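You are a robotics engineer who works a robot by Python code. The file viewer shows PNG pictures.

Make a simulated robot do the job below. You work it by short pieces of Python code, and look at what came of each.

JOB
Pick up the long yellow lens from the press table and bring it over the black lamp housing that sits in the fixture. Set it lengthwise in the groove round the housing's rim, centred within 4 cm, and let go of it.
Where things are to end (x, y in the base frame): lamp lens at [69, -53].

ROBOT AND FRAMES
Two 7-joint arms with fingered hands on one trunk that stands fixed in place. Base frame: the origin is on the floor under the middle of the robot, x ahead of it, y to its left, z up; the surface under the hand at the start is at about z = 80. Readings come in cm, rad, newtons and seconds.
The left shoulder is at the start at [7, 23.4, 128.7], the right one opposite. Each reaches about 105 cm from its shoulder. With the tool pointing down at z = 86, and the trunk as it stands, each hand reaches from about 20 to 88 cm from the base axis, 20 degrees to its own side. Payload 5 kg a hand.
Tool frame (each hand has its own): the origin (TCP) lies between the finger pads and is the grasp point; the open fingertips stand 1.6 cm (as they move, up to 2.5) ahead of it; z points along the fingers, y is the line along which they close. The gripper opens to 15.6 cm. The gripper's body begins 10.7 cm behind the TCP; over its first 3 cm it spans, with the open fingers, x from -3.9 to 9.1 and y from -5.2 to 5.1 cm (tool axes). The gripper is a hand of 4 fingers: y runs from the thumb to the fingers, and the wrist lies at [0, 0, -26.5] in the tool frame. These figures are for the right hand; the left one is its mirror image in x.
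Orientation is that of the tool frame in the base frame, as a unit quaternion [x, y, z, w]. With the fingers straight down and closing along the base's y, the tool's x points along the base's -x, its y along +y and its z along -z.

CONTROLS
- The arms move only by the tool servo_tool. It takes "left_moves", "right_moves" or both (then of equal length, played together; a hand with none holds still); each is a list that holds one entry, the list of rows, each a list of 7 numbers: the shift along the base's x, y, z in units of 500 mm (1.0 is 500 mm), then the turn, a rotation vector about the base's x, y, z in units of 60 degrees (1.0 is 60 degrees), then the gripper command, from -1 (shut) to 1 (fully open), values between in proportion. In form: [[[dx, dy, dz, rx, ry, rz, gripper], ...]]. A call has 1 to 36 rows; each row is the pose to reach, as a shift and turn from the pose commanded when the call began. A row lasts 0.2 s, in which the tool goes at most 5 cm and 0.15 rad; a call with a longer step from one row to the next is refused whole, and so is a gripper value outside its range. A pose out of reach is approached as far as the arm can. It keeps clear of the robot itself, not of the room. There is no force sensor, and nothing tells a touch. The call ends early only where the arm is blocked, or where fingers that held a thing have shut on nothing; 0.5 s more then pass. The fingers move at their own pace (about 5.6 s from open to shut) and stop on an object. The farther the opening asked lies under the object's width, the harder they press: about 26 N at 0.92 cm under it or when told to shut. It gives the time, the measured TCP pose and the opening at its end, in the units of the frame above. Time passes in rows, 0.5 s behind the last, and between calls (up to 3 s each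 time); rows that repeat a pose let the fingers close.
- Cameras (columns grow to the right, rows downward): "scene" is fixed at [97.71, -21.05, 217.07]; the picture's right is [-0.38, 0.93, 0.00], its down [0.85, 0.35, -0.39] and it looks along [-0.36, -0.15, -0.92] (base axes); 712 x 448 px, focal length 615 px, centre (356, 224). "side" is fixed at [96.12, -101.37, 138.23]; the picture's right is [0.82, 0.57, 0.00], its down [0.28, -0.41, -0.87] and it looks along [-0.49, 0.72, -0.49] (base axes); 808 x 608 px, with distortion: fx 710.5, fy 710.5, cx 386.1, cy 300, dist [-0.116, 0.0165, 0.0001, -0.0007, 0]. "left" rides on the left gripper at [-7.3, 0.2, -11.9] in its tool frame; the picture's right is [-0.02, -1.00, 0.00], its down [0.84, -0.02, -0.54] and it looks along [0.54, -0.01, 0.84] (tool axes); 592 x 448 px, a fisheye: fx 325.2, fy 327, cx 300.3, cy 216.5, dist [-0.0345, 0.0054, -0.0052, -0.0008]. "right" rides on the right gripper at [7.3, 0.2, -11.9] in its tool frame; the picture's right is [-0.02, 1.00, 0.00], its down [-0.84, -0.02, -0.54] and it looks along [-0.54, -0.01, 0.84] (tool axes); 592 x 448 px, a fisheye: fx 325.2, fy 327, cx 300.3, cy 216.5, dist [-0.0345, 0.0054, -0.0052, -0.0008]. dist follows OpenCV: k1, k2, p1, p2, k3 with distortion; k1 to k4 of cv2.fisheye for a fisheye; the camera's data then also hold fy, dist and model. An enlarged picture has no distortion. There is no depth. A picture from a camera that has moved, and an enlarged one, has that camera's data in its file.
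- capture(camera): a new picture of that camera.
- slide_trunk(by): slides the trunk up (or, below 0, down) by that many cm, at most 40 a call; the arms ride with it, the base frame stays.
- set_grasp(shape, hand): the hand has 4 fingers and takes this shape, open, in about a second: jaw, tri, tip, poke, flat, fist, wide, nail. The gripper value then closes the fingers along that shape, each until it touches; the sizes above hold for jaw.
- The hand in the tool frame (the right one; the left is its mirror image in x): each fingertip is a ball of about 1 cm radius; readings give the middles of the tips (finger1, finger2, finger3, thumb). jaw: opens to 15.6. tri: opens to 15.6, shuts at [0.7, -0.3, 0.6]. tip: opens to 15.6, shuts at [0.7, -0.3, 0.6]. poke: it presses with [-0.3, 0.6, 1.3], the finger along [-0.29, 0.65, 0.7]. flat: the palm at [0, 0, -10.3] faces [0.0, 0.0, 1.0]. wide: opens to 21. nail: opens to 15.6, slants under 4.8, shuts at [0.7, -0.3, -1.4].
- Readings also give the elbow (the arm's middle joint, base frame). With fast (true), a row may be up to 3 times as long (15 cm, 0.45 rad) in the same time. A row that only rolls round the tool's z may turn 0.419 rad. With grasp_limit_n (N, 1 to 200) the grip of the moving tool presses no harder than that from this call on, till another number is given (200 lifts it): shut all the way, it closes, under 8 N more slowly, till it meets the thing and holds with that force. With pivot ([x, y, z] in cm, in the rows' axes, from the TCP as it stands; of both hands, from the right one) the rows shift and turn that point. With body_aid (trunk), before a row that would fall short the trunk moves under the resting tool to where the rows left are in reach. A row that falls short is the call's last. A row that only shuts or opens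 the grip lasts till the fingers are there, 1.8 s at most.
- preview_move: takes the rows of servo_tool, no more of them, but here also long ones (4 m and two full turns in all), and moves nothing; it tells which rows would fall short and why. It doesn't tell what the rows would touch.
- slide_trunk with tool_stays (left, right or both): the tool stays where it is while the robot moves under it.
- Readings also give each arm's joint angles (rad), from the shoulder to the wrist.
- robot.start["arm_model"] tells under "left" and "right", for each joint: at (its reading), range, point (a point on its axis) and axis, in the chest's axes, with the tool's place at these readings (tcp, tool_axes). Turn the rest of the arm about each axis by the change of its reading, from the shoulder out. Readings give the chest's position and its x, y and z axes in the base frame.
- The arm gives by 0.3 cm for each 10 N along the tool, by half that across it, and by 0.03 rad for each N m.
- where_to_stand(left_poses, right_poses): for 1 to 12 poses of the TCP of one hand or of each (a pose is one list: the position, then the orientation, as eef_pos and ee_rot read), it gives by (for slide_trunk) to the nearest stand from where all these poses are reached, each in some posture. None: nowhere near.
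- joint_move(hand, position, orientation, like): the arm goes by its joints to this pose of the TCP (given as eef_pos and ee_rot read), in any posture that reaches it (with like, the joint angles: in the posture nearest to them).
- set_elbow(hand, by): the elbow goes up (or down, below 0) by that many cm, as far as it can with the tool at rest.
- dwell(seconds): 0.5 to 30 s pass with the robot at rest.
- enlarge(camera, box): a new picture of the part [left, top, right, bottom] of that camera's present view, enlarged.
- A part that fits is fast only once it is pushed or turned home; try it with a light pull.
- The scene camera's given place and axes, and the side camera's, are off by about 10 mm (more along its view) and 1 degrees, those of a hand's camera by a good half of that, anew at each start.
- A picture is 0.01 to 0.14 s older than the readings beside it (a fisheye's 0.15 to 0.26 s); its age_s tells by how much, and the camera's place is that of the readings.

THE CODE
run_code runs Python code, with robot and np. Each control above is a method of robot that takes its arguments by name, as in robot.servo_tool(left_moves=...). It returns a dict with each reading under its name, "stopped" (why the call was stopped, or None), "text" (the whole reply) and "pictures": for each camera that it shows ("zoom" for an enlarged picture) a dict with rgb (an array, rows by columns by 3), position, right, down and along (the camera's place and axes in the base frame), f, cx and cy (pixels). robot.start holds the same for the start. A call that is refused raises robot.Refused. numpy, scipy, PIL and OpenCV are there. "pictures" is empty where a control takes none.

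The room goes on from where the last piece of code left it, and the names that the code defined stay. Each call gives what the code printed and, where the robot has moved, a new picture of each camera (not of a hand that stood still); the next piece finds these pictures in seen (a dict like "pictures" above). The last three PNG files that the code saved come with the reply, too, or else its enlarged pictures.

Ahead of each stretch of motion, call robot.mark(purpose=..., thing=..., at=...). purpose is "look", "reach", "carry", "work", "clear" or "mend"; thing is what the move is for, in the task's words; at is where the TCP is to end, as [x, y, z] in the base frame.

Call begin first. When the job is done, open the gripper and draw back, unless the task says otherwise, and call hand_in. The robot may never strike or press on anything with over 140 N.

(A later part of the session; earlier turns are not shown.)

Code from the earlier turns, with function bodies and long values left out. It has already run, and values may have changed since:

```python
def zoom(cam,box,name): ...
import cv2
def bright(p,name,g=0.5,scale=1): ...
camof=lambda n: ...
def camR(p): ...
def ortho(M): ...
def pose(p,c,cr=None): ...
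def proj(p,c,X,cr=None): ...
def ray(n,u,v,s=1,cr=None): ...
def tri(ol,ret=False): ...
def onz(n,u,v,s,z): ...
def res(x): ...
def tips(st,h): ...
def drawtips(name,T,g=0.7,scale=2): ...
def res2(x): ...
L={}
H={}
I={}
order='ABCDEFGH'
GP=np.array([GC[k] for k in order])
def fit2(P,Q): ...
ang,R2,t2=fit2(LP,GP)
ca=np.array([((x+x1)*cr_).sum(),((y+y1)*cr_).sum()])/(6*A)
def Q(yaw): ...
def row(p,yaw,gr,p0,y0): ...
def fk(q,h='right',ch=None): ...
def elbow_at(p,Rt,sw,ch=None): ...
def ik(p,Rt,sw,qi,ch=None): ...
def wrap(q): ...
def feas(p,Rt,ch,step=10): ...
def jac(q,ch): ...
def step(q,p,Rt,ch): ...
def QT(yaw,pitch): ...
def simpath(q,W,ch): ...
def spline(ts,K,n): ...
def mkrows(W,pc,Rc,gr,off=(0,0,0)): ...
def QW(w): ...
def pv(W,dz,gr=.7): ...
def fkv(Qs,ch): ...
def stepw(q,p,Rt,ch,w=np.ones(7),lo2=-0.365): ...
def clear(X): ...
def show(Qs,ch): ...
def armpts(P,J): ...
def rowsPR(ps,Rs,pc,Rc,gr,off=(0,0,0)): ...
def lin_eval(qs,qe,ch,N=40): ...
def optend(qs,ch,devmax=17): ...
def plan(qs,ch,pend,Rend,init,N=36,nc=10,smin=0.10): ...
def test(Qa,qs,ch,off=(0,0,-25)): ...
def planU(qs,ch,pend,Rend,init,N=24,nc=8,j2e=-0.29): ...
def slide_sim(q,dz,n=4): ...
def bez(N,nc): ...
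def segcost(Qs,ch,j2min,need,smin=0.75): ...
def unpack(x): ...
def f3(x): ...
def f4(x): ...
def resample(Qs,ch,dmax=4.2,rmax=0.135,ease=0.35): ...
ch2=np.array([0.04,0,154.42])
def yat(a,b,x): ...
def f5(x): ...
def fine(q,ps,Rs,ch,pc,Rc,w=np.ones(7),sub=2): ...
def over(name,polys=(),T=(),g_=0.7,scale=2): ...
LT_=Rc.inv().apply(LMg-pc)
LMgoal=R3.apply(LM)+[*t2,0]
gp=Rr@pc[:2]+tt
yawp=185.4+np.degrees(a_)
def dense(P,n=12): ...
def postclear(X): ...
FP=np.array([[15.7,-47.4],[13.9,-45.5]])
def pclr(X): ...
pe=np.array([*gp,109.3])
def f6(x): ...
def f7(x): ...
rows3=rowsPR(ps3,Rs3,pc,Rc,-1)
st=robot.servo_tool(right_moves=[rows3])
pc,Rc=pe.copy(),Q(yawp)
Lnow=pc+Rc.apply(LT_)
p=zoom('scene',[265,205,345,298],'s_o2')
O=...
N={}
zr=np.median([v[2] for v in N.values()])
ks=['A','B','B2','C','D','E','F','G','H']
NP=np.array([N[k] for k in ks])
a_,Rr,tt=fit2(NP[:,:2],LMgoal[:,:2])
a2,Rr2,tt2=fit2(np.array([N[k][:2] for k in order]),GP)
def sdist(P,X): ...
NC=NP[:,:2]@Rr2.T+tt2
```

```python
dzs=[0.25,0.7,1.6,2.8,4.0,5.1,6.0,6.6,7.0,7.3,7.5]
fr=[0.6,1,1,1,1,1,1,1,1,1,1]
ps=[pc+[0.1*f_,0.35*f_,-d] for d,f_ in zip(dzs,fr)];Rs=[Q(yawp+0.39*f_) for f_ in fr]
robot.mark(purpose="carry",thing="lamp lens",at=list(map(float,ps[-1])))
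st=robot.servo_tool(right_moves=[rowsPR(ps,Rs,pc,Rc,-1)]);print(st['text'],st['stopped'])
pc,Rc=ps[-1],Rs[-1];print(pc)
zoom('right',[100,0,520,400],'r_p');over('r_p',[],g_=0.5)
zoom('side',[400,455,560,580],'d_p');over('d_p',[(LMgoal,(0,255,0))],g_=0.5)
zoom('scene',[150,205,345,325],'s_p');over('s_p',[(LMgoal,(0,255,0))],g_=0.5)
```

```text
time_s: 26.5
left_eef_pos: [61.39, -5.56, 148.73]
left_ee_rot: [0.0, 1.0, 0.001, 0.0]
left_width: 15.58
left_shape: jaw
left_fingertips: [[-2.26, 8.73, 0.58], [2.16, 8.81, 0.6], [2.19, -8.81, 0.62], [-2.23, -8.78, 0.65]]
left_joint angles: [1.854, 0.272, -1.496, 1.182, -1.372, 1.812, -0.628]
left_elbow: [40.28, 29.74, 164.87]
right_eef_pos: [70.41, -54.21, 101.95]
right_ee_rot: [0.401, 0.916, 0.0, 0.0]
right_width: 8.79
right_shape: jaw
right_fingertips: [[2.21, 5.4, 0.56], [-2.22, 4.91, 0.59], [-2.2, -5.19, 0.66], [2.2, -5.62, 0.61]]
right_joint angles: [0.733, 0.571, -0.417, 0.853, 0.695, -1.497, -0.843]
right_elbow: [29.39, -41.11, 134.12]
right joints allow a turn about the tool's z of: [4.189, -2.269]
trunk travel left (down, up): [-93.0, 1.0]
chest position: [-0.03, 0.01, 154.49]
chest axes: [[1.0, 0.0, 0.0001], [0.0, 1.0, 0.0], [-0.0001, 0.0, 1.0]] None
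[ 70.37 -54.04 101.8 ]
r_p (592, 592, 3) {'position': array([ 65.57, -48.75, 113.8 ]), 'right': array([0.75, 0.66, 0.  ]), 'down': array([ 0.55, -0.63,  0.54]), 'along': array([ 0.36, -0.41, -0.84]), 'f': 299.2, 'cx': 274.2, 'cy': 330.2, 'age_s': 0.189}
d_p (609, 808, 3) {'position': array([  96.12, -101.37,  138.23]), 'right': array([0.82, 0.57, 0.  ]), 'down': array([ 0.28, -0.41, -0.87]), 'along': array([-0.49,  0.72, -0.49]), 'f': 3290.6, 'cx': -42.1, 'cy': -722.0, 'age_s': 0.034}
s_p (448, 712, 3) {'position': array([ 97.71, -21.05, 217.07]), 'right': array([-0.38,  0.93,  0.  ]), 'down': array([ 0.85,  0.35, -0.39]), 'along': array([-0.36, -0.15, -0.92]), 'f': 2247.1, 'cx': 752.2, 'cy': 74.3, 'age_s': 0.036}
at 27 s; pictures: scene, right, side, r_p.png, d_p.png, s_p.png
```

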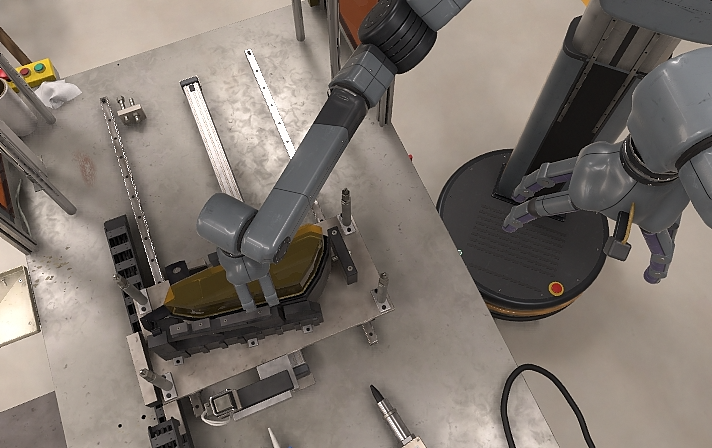

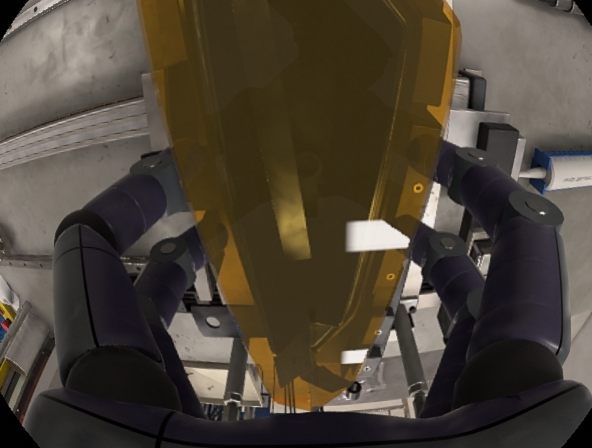

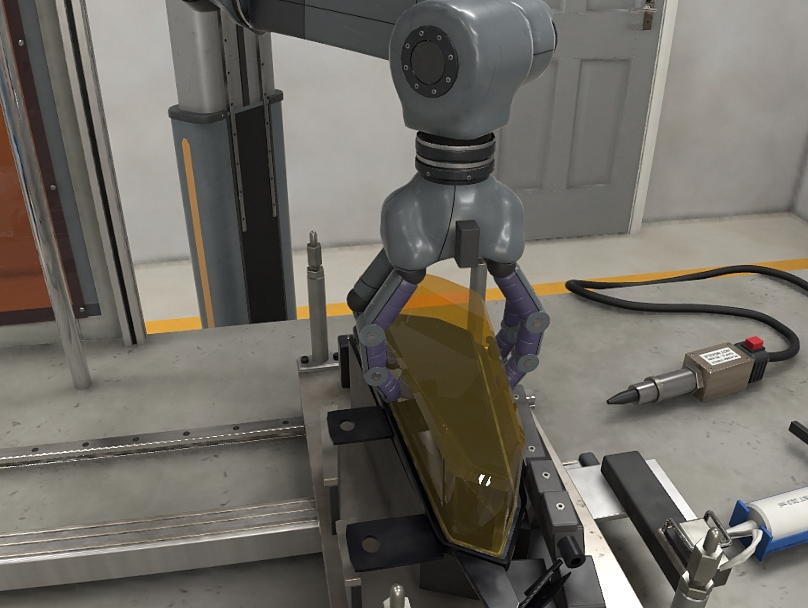

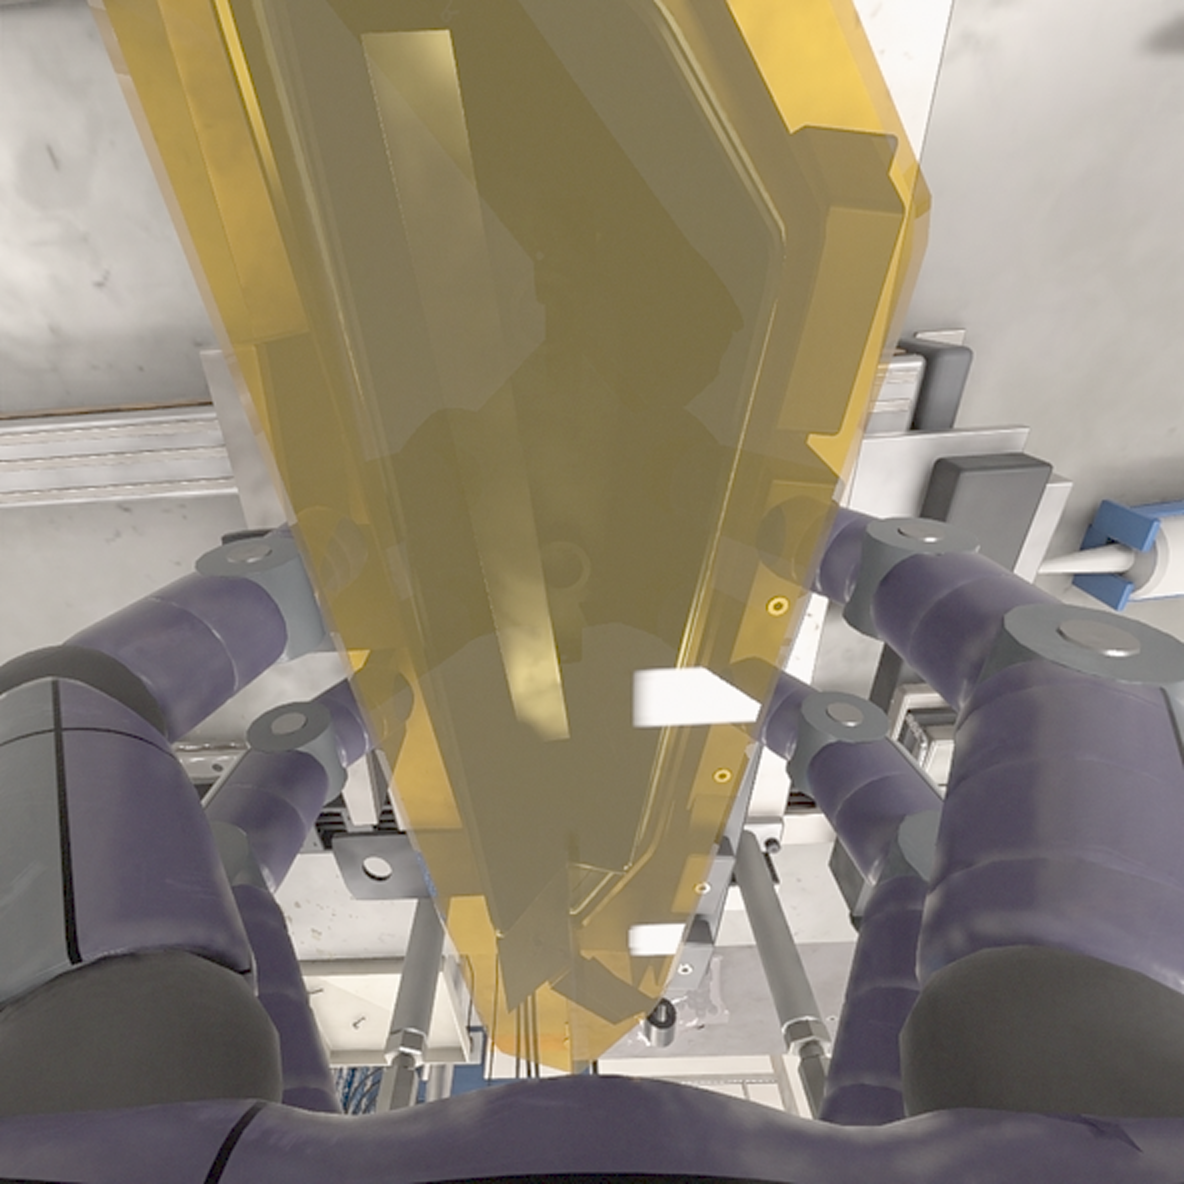

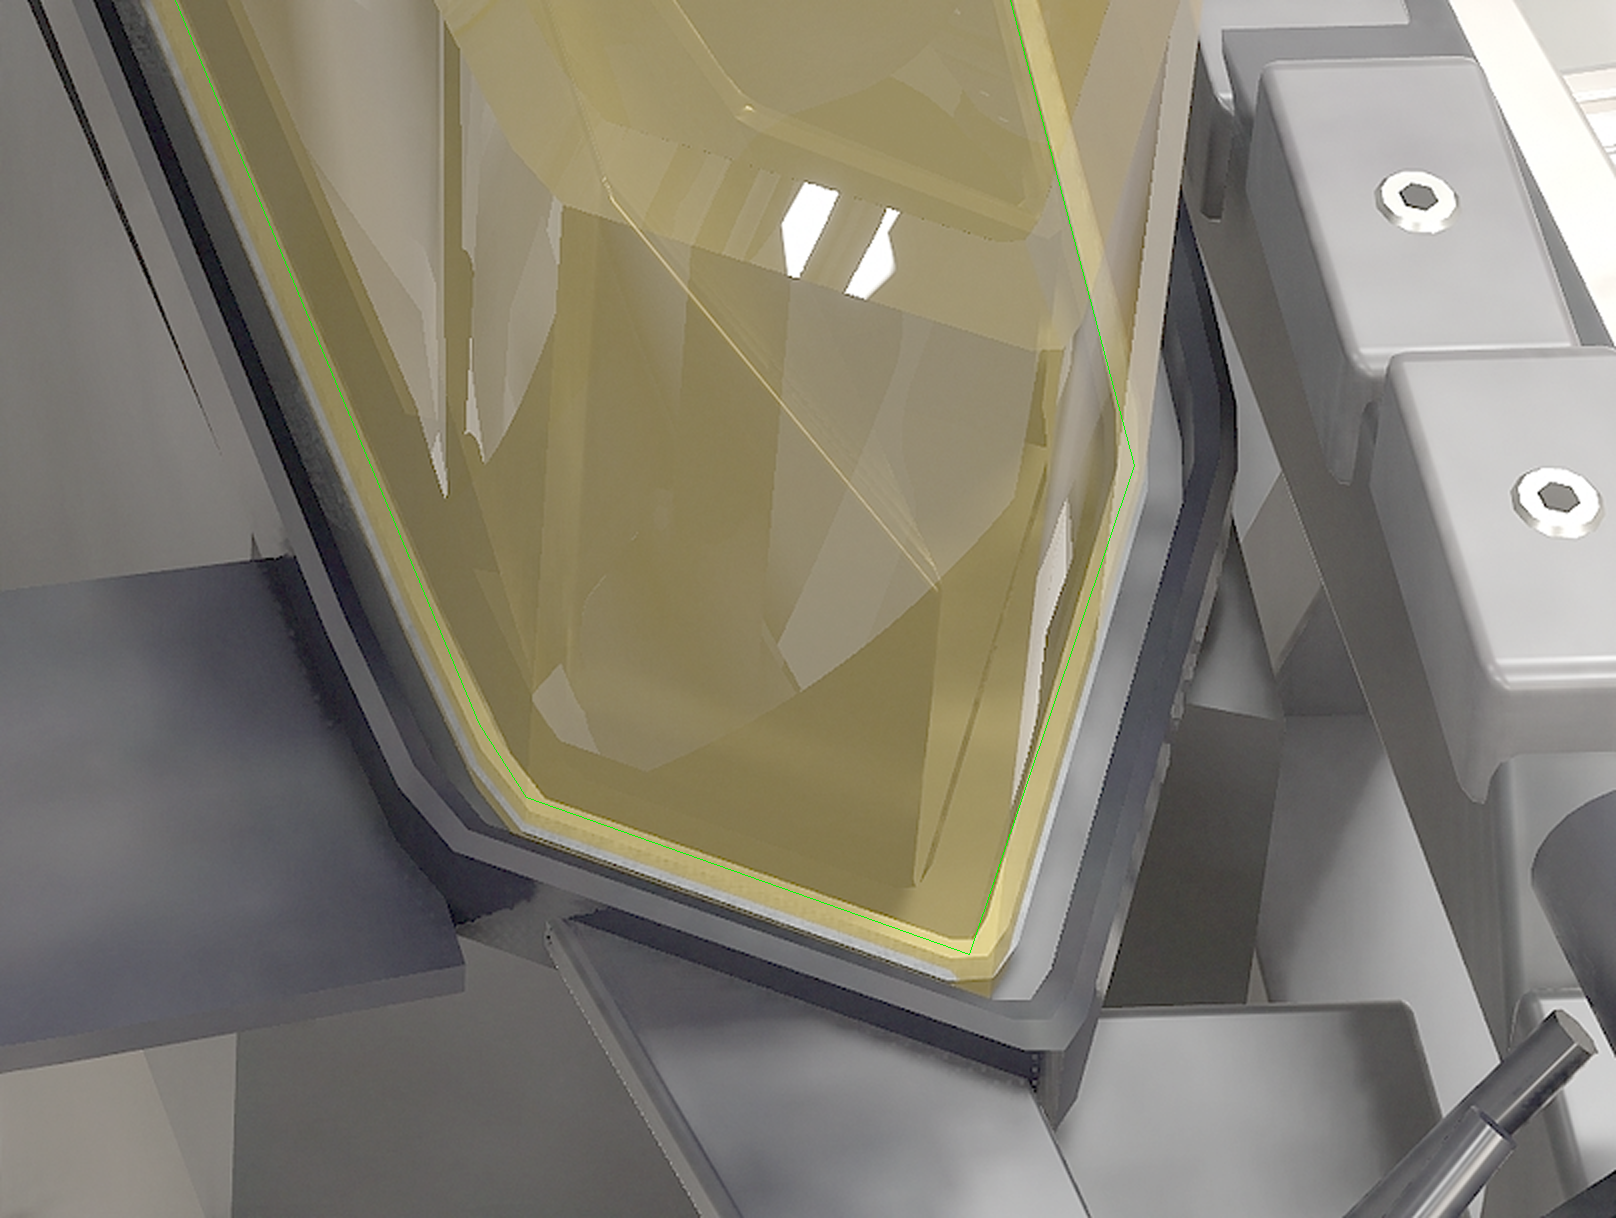

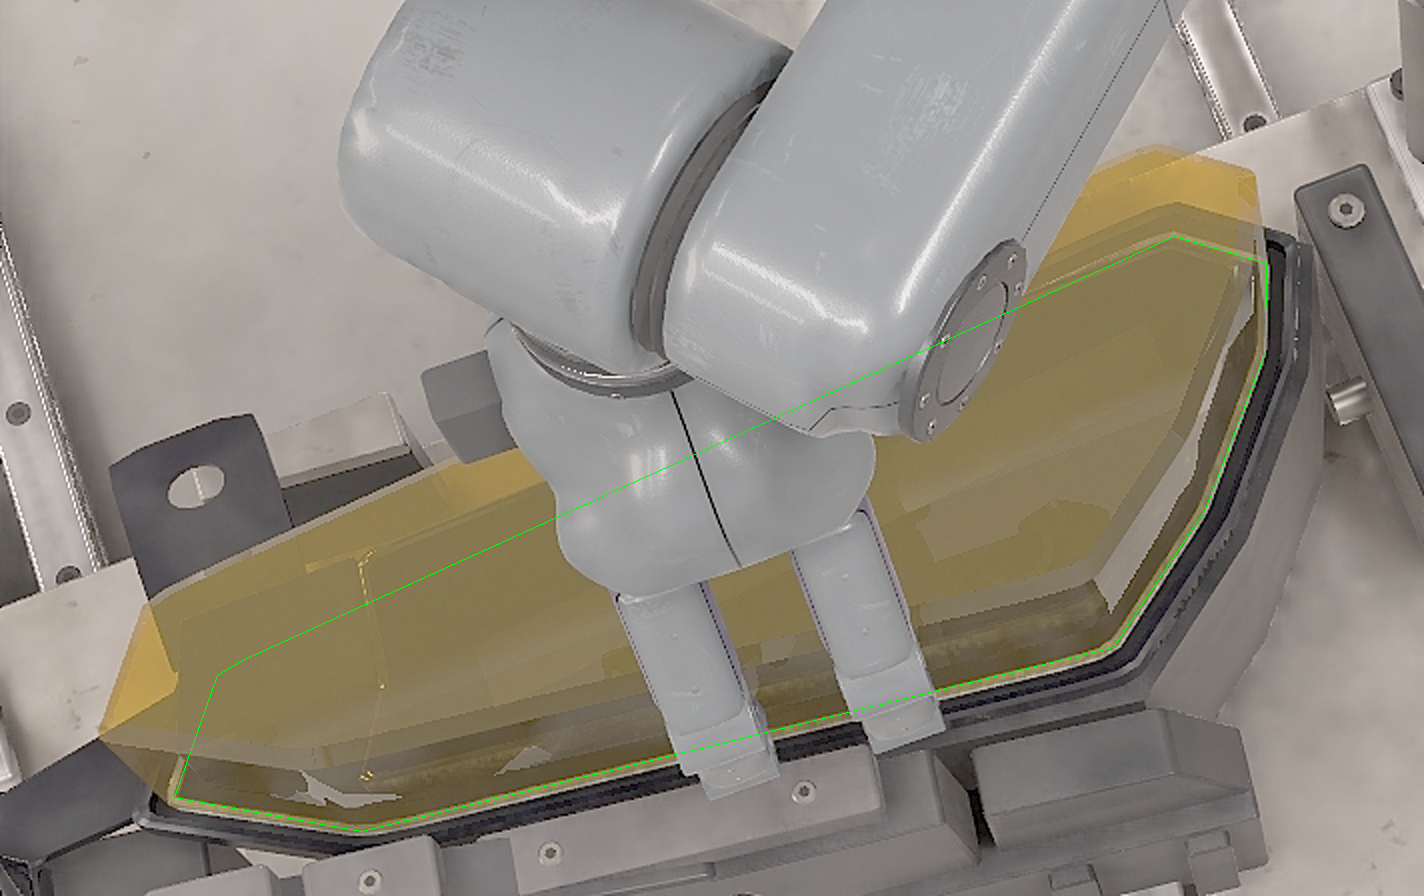

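```python
print('A',*tri([('d_p',978,953,2),('s_p',176,797,2)],True),LMgoal[0])
up=[0.6,2,4.2,7,10,12.8,14.8,16]
ps=[pc,pc]+[pc+[0.15*max(d-5,0),0.3*max(d-5,0),d] for d in up]
lg=fine(np.array(st['right_joint angles']),ps,[Rc]*len(ps),ch2,pc,Rc);E=fkv(lg,ch2)[2][:,3]
de=np.linalg.norm(E[:,None,:2]-FP,axis=-1).min(1);print(de,lg[-1])
assert de.min()>12
robot.mark(purpose="clear",thing="lamp lens",at=list(map(float,ps[-1])))
st=robot.servo_tool(right_moves=[rowsPR(ps[1:],[Rc]*(len(ps)-1),pc,Rc,0.55)]);print(st['text'],st['stopped'])
pc=ps[-1]
zoom('side',[320,265,560,580],'d_e');over('d_e',[],g_=0.5)
zoom('scene',[150,205,345,325],'s_e');over('s_e',[],g_=0.5)
zoom('left',[445,10,570,125],'l_e');over('l_e',[],g_=0.5)
```

```text
A [ 82.22 -66.8   97.52] [0.04 0.04] [ 82.22 -66.86  97.53]
[15.07 15.07 14.88 14.48 14.   13.9  14.16 14.61 15.02 15.3 ] [ 0.8   0.62 -0.36  1.14  0.71 -1.82 -0.72]
time_s: 29.8
left_eef_pos: [61.44, -5.56, 148.7]
left_ee_rot: [0.0, 1.0, 0.001, 0.0]
left_width: 15.58
left_shape: jaw
left_fingertips: [[-2.26, 8.73, 0.58], [2.16, 8.81, 0.6], [2.19, -8.81, 0.62], [-2.23, -8.78, 0.65]]
left_joint angles: [1.854, 0.272, -1.496, 1.182, -1.372, 1.812, -0.628]
left_elbow: [40.28, 29.74, 164.87]
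right_eef_pos: [71.94, -50.9, 117.72]
right_ee_rot: [0.401, 0.916, -0.002, 0.0]
right_width: 12.0
right_shape: jaw
right_fingertips: [[2.23, 6.96, 0.51], [-2.13, 6.98, 0.6], [-2.21, -7.03, 0.59], [2.28, -6.91, 0.59]]
right_joint angles: [0.801, 0.614, -0.356, 1.138, 0.702, -1.819, -0.728]
right_elbow: [30.26, -42.85, 136.23]
right joints allow a turn about the tool's z of: [4.189, -2.443]
trunk travel left (down, up): [-93.0, 1.0]
chest position: [0.02, 0.01, 154.48]
chest axes: [[1.0, 0.0, -0.0003], [0.0, 1.0, 0.0], [0.0003, 0.0, 1.0]] None
d_e (609, 808, 3) {'position': array([  96.12, -101.37,  138.23]), 'right': array([0.82, 0.57, 0.  ]), 'down': array([ 0.28, -0.41, -0.87]), 'along': array([-0.49,  0.72, -0.49]), 'f': 1341.3, 'cx': 298.9, 'cy': 66.5, 'age_s': 0.029}
s_e (448, 712, 3) {'position': array([ 97.71, -21.05, 217.07]), 'right': array([-0.38,  0.93,  0.  ]), 'down': array([ 0.85,  0.35, -0.39]), 'along': array([-0.36, -0.15, -0.92]), 'f': 2247.1, 'cx': 752.2, 'cy': 74.3, 'age_s': 0.031}
l_e (592, 592, 3) {'position': array([ 68.7 ,  -5.25, 160.57]), 'right': array([ 0.02, -1.  , -0.  ]), 'down': array([-0.84, -0.02,  0.54]), 'along': array([-0.54, -0.01, -0.84]), 'f': 575.6, 'cx': -286.1, 'cy': 719.9, 'age_s': 0.218}
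at 30 s; pictures: scene, right, side, d_e.png, s_e.png, l_e.png
```

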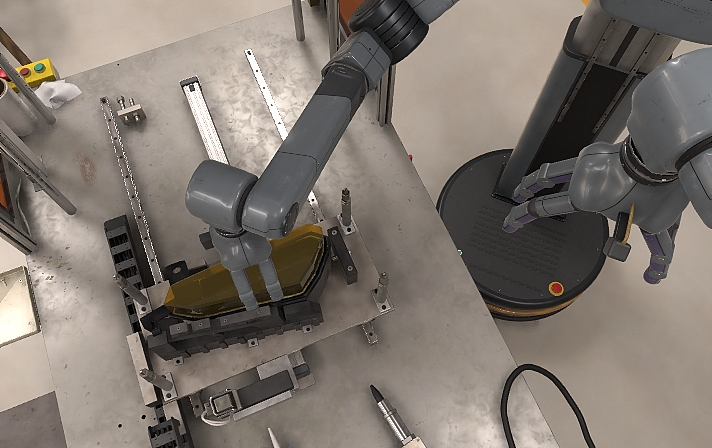

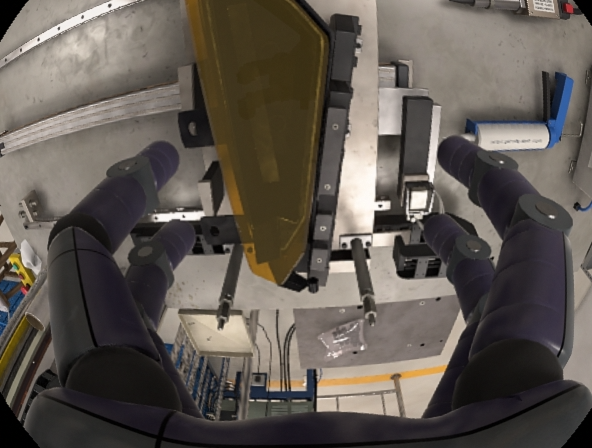

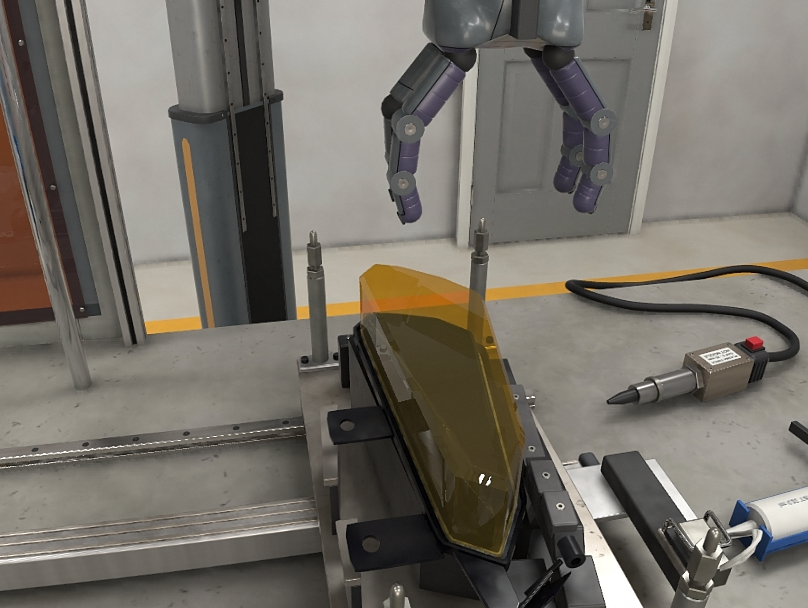

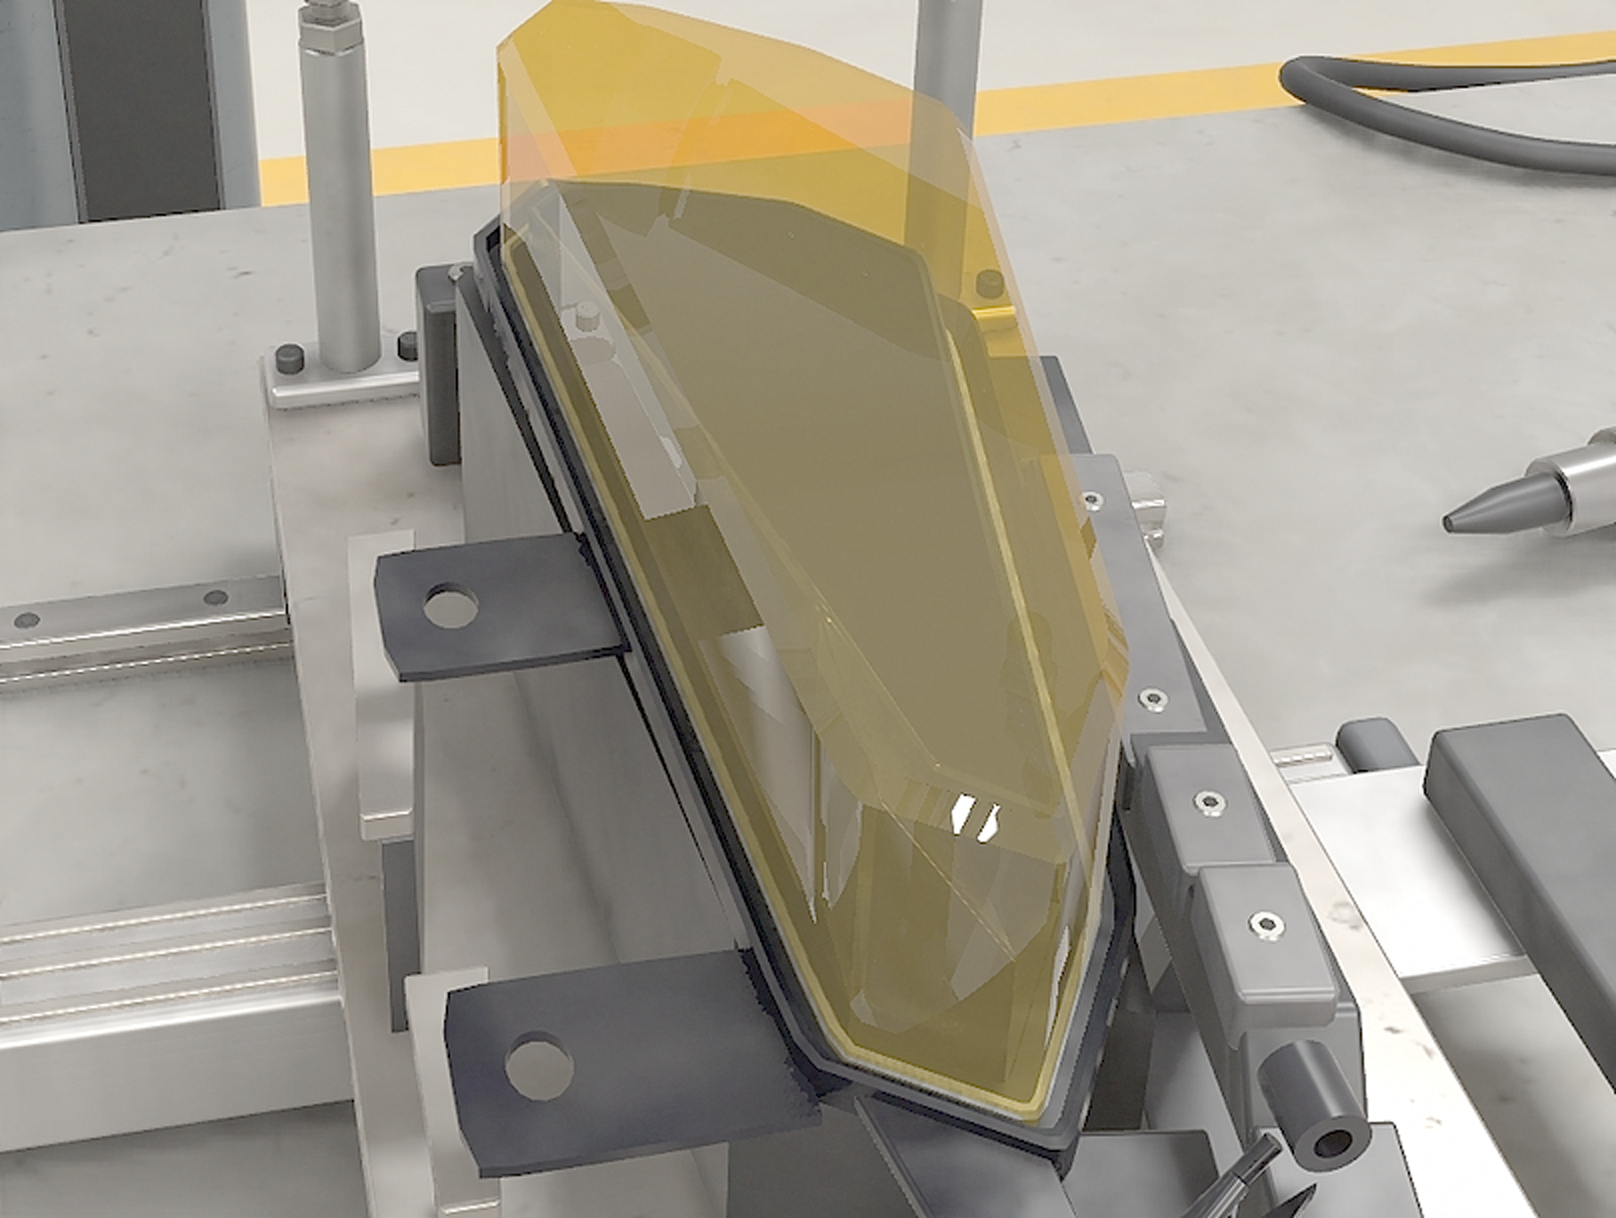

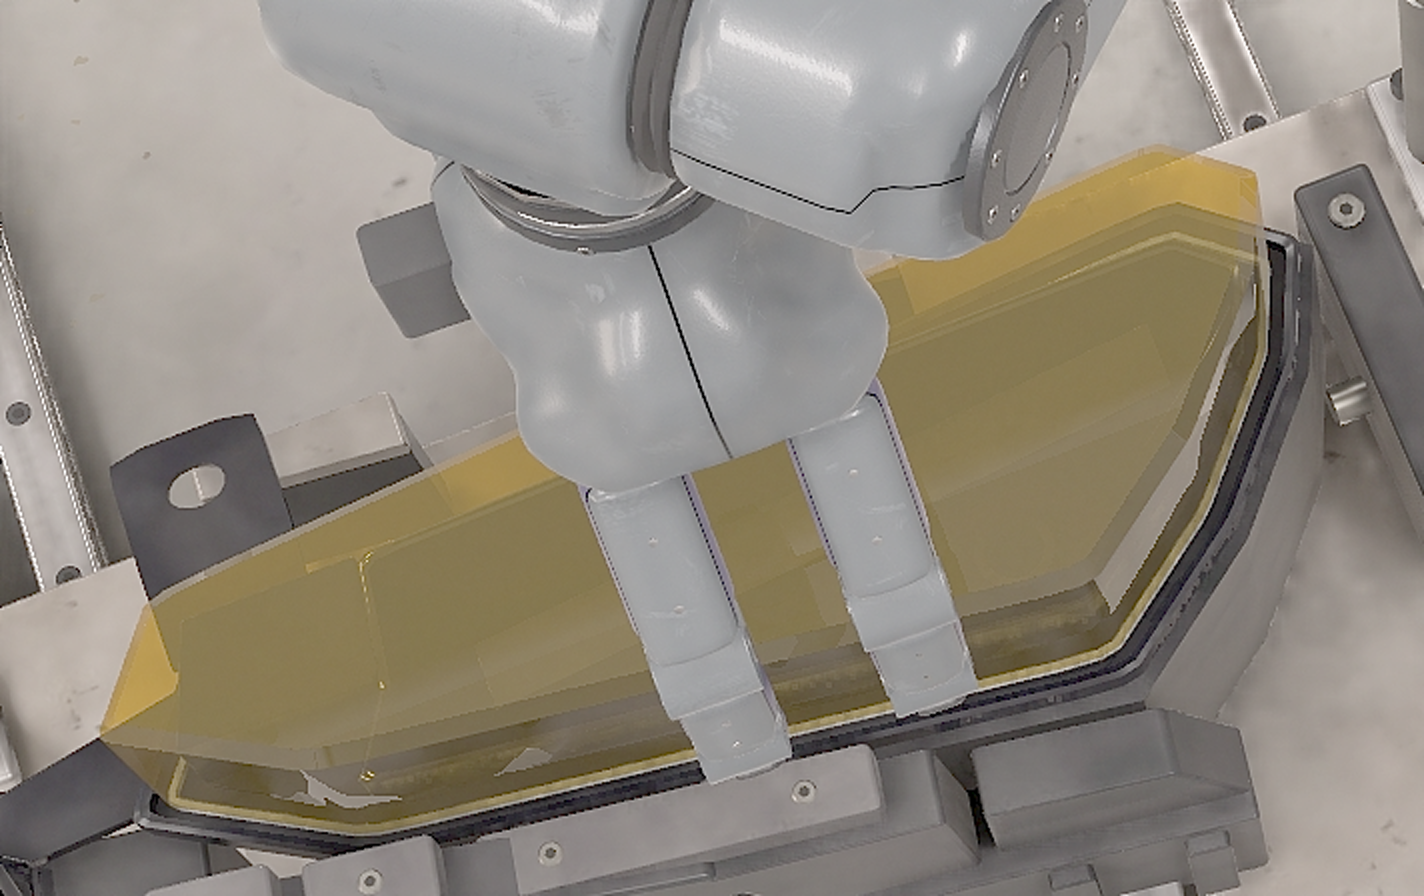

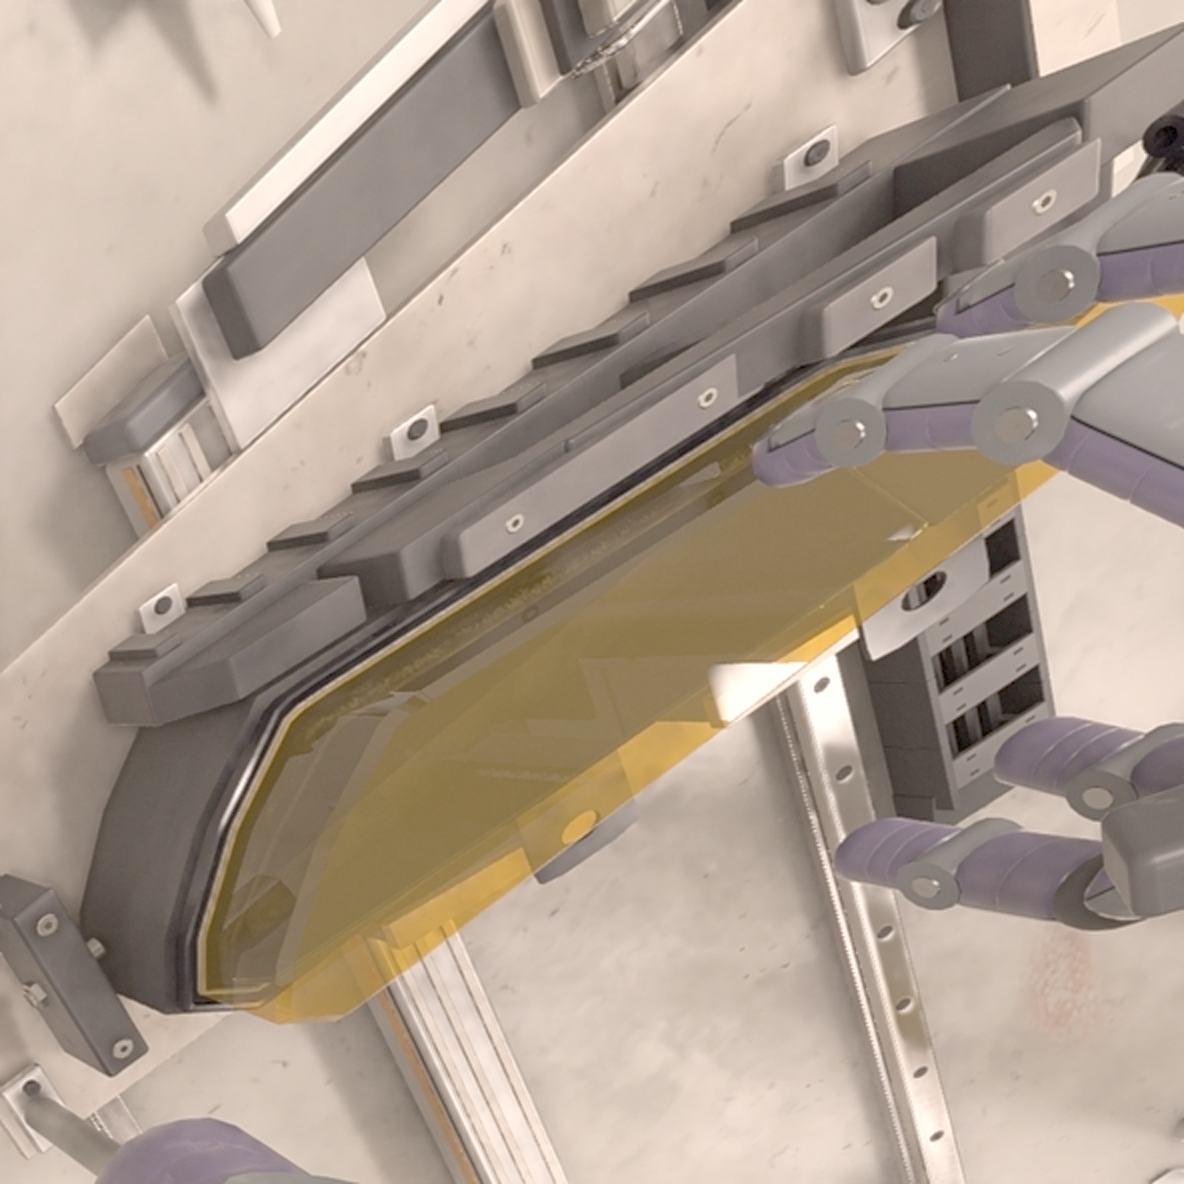

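```python
Fi={'A':tri([('d_e',1032,1110,2),('s_e',175,797,2)]),'C':tri([('d_e',508,252,2),('s_e',1175,236,2)]),'G':tri([('l_e',288,716,2),('s_e',1110,648,2)]),'D':tri([('l_e',202,991,2),('s_e',1264,264,2)])}
print(Fi)
a_,Rr,tt=fit2(np.array([L[k][:2] for k in Fi]),np.array([v[:2] for v in Fi.values()]))
c_=Rr@ca+tt;print('centre',c_,'from target',np.linalg.norm(c_-[69,-53]),'from groove centre',np.linalg.norm(c_-(R2@ca+t2)),'angle off',np.degrees(a_-ang))
```

```text
{'A': array([ 82.25, -66.82,  97.55]), 'C': array([ 56.73, -48.17,  97.46]), 'G': array([ 68.65, -44.89,  97.32]), 'D': array([ 56.51, -45.47,  97.49])}
centre [ 69.7  -54.18] from target 1.3779872514055123 from groove centre 0.023777274086404013 angle off 0.07770121592621732
at 30 s; pictures: none, as the robot has not moved
```

Request:
hand_in()

```text
Handed in.
```

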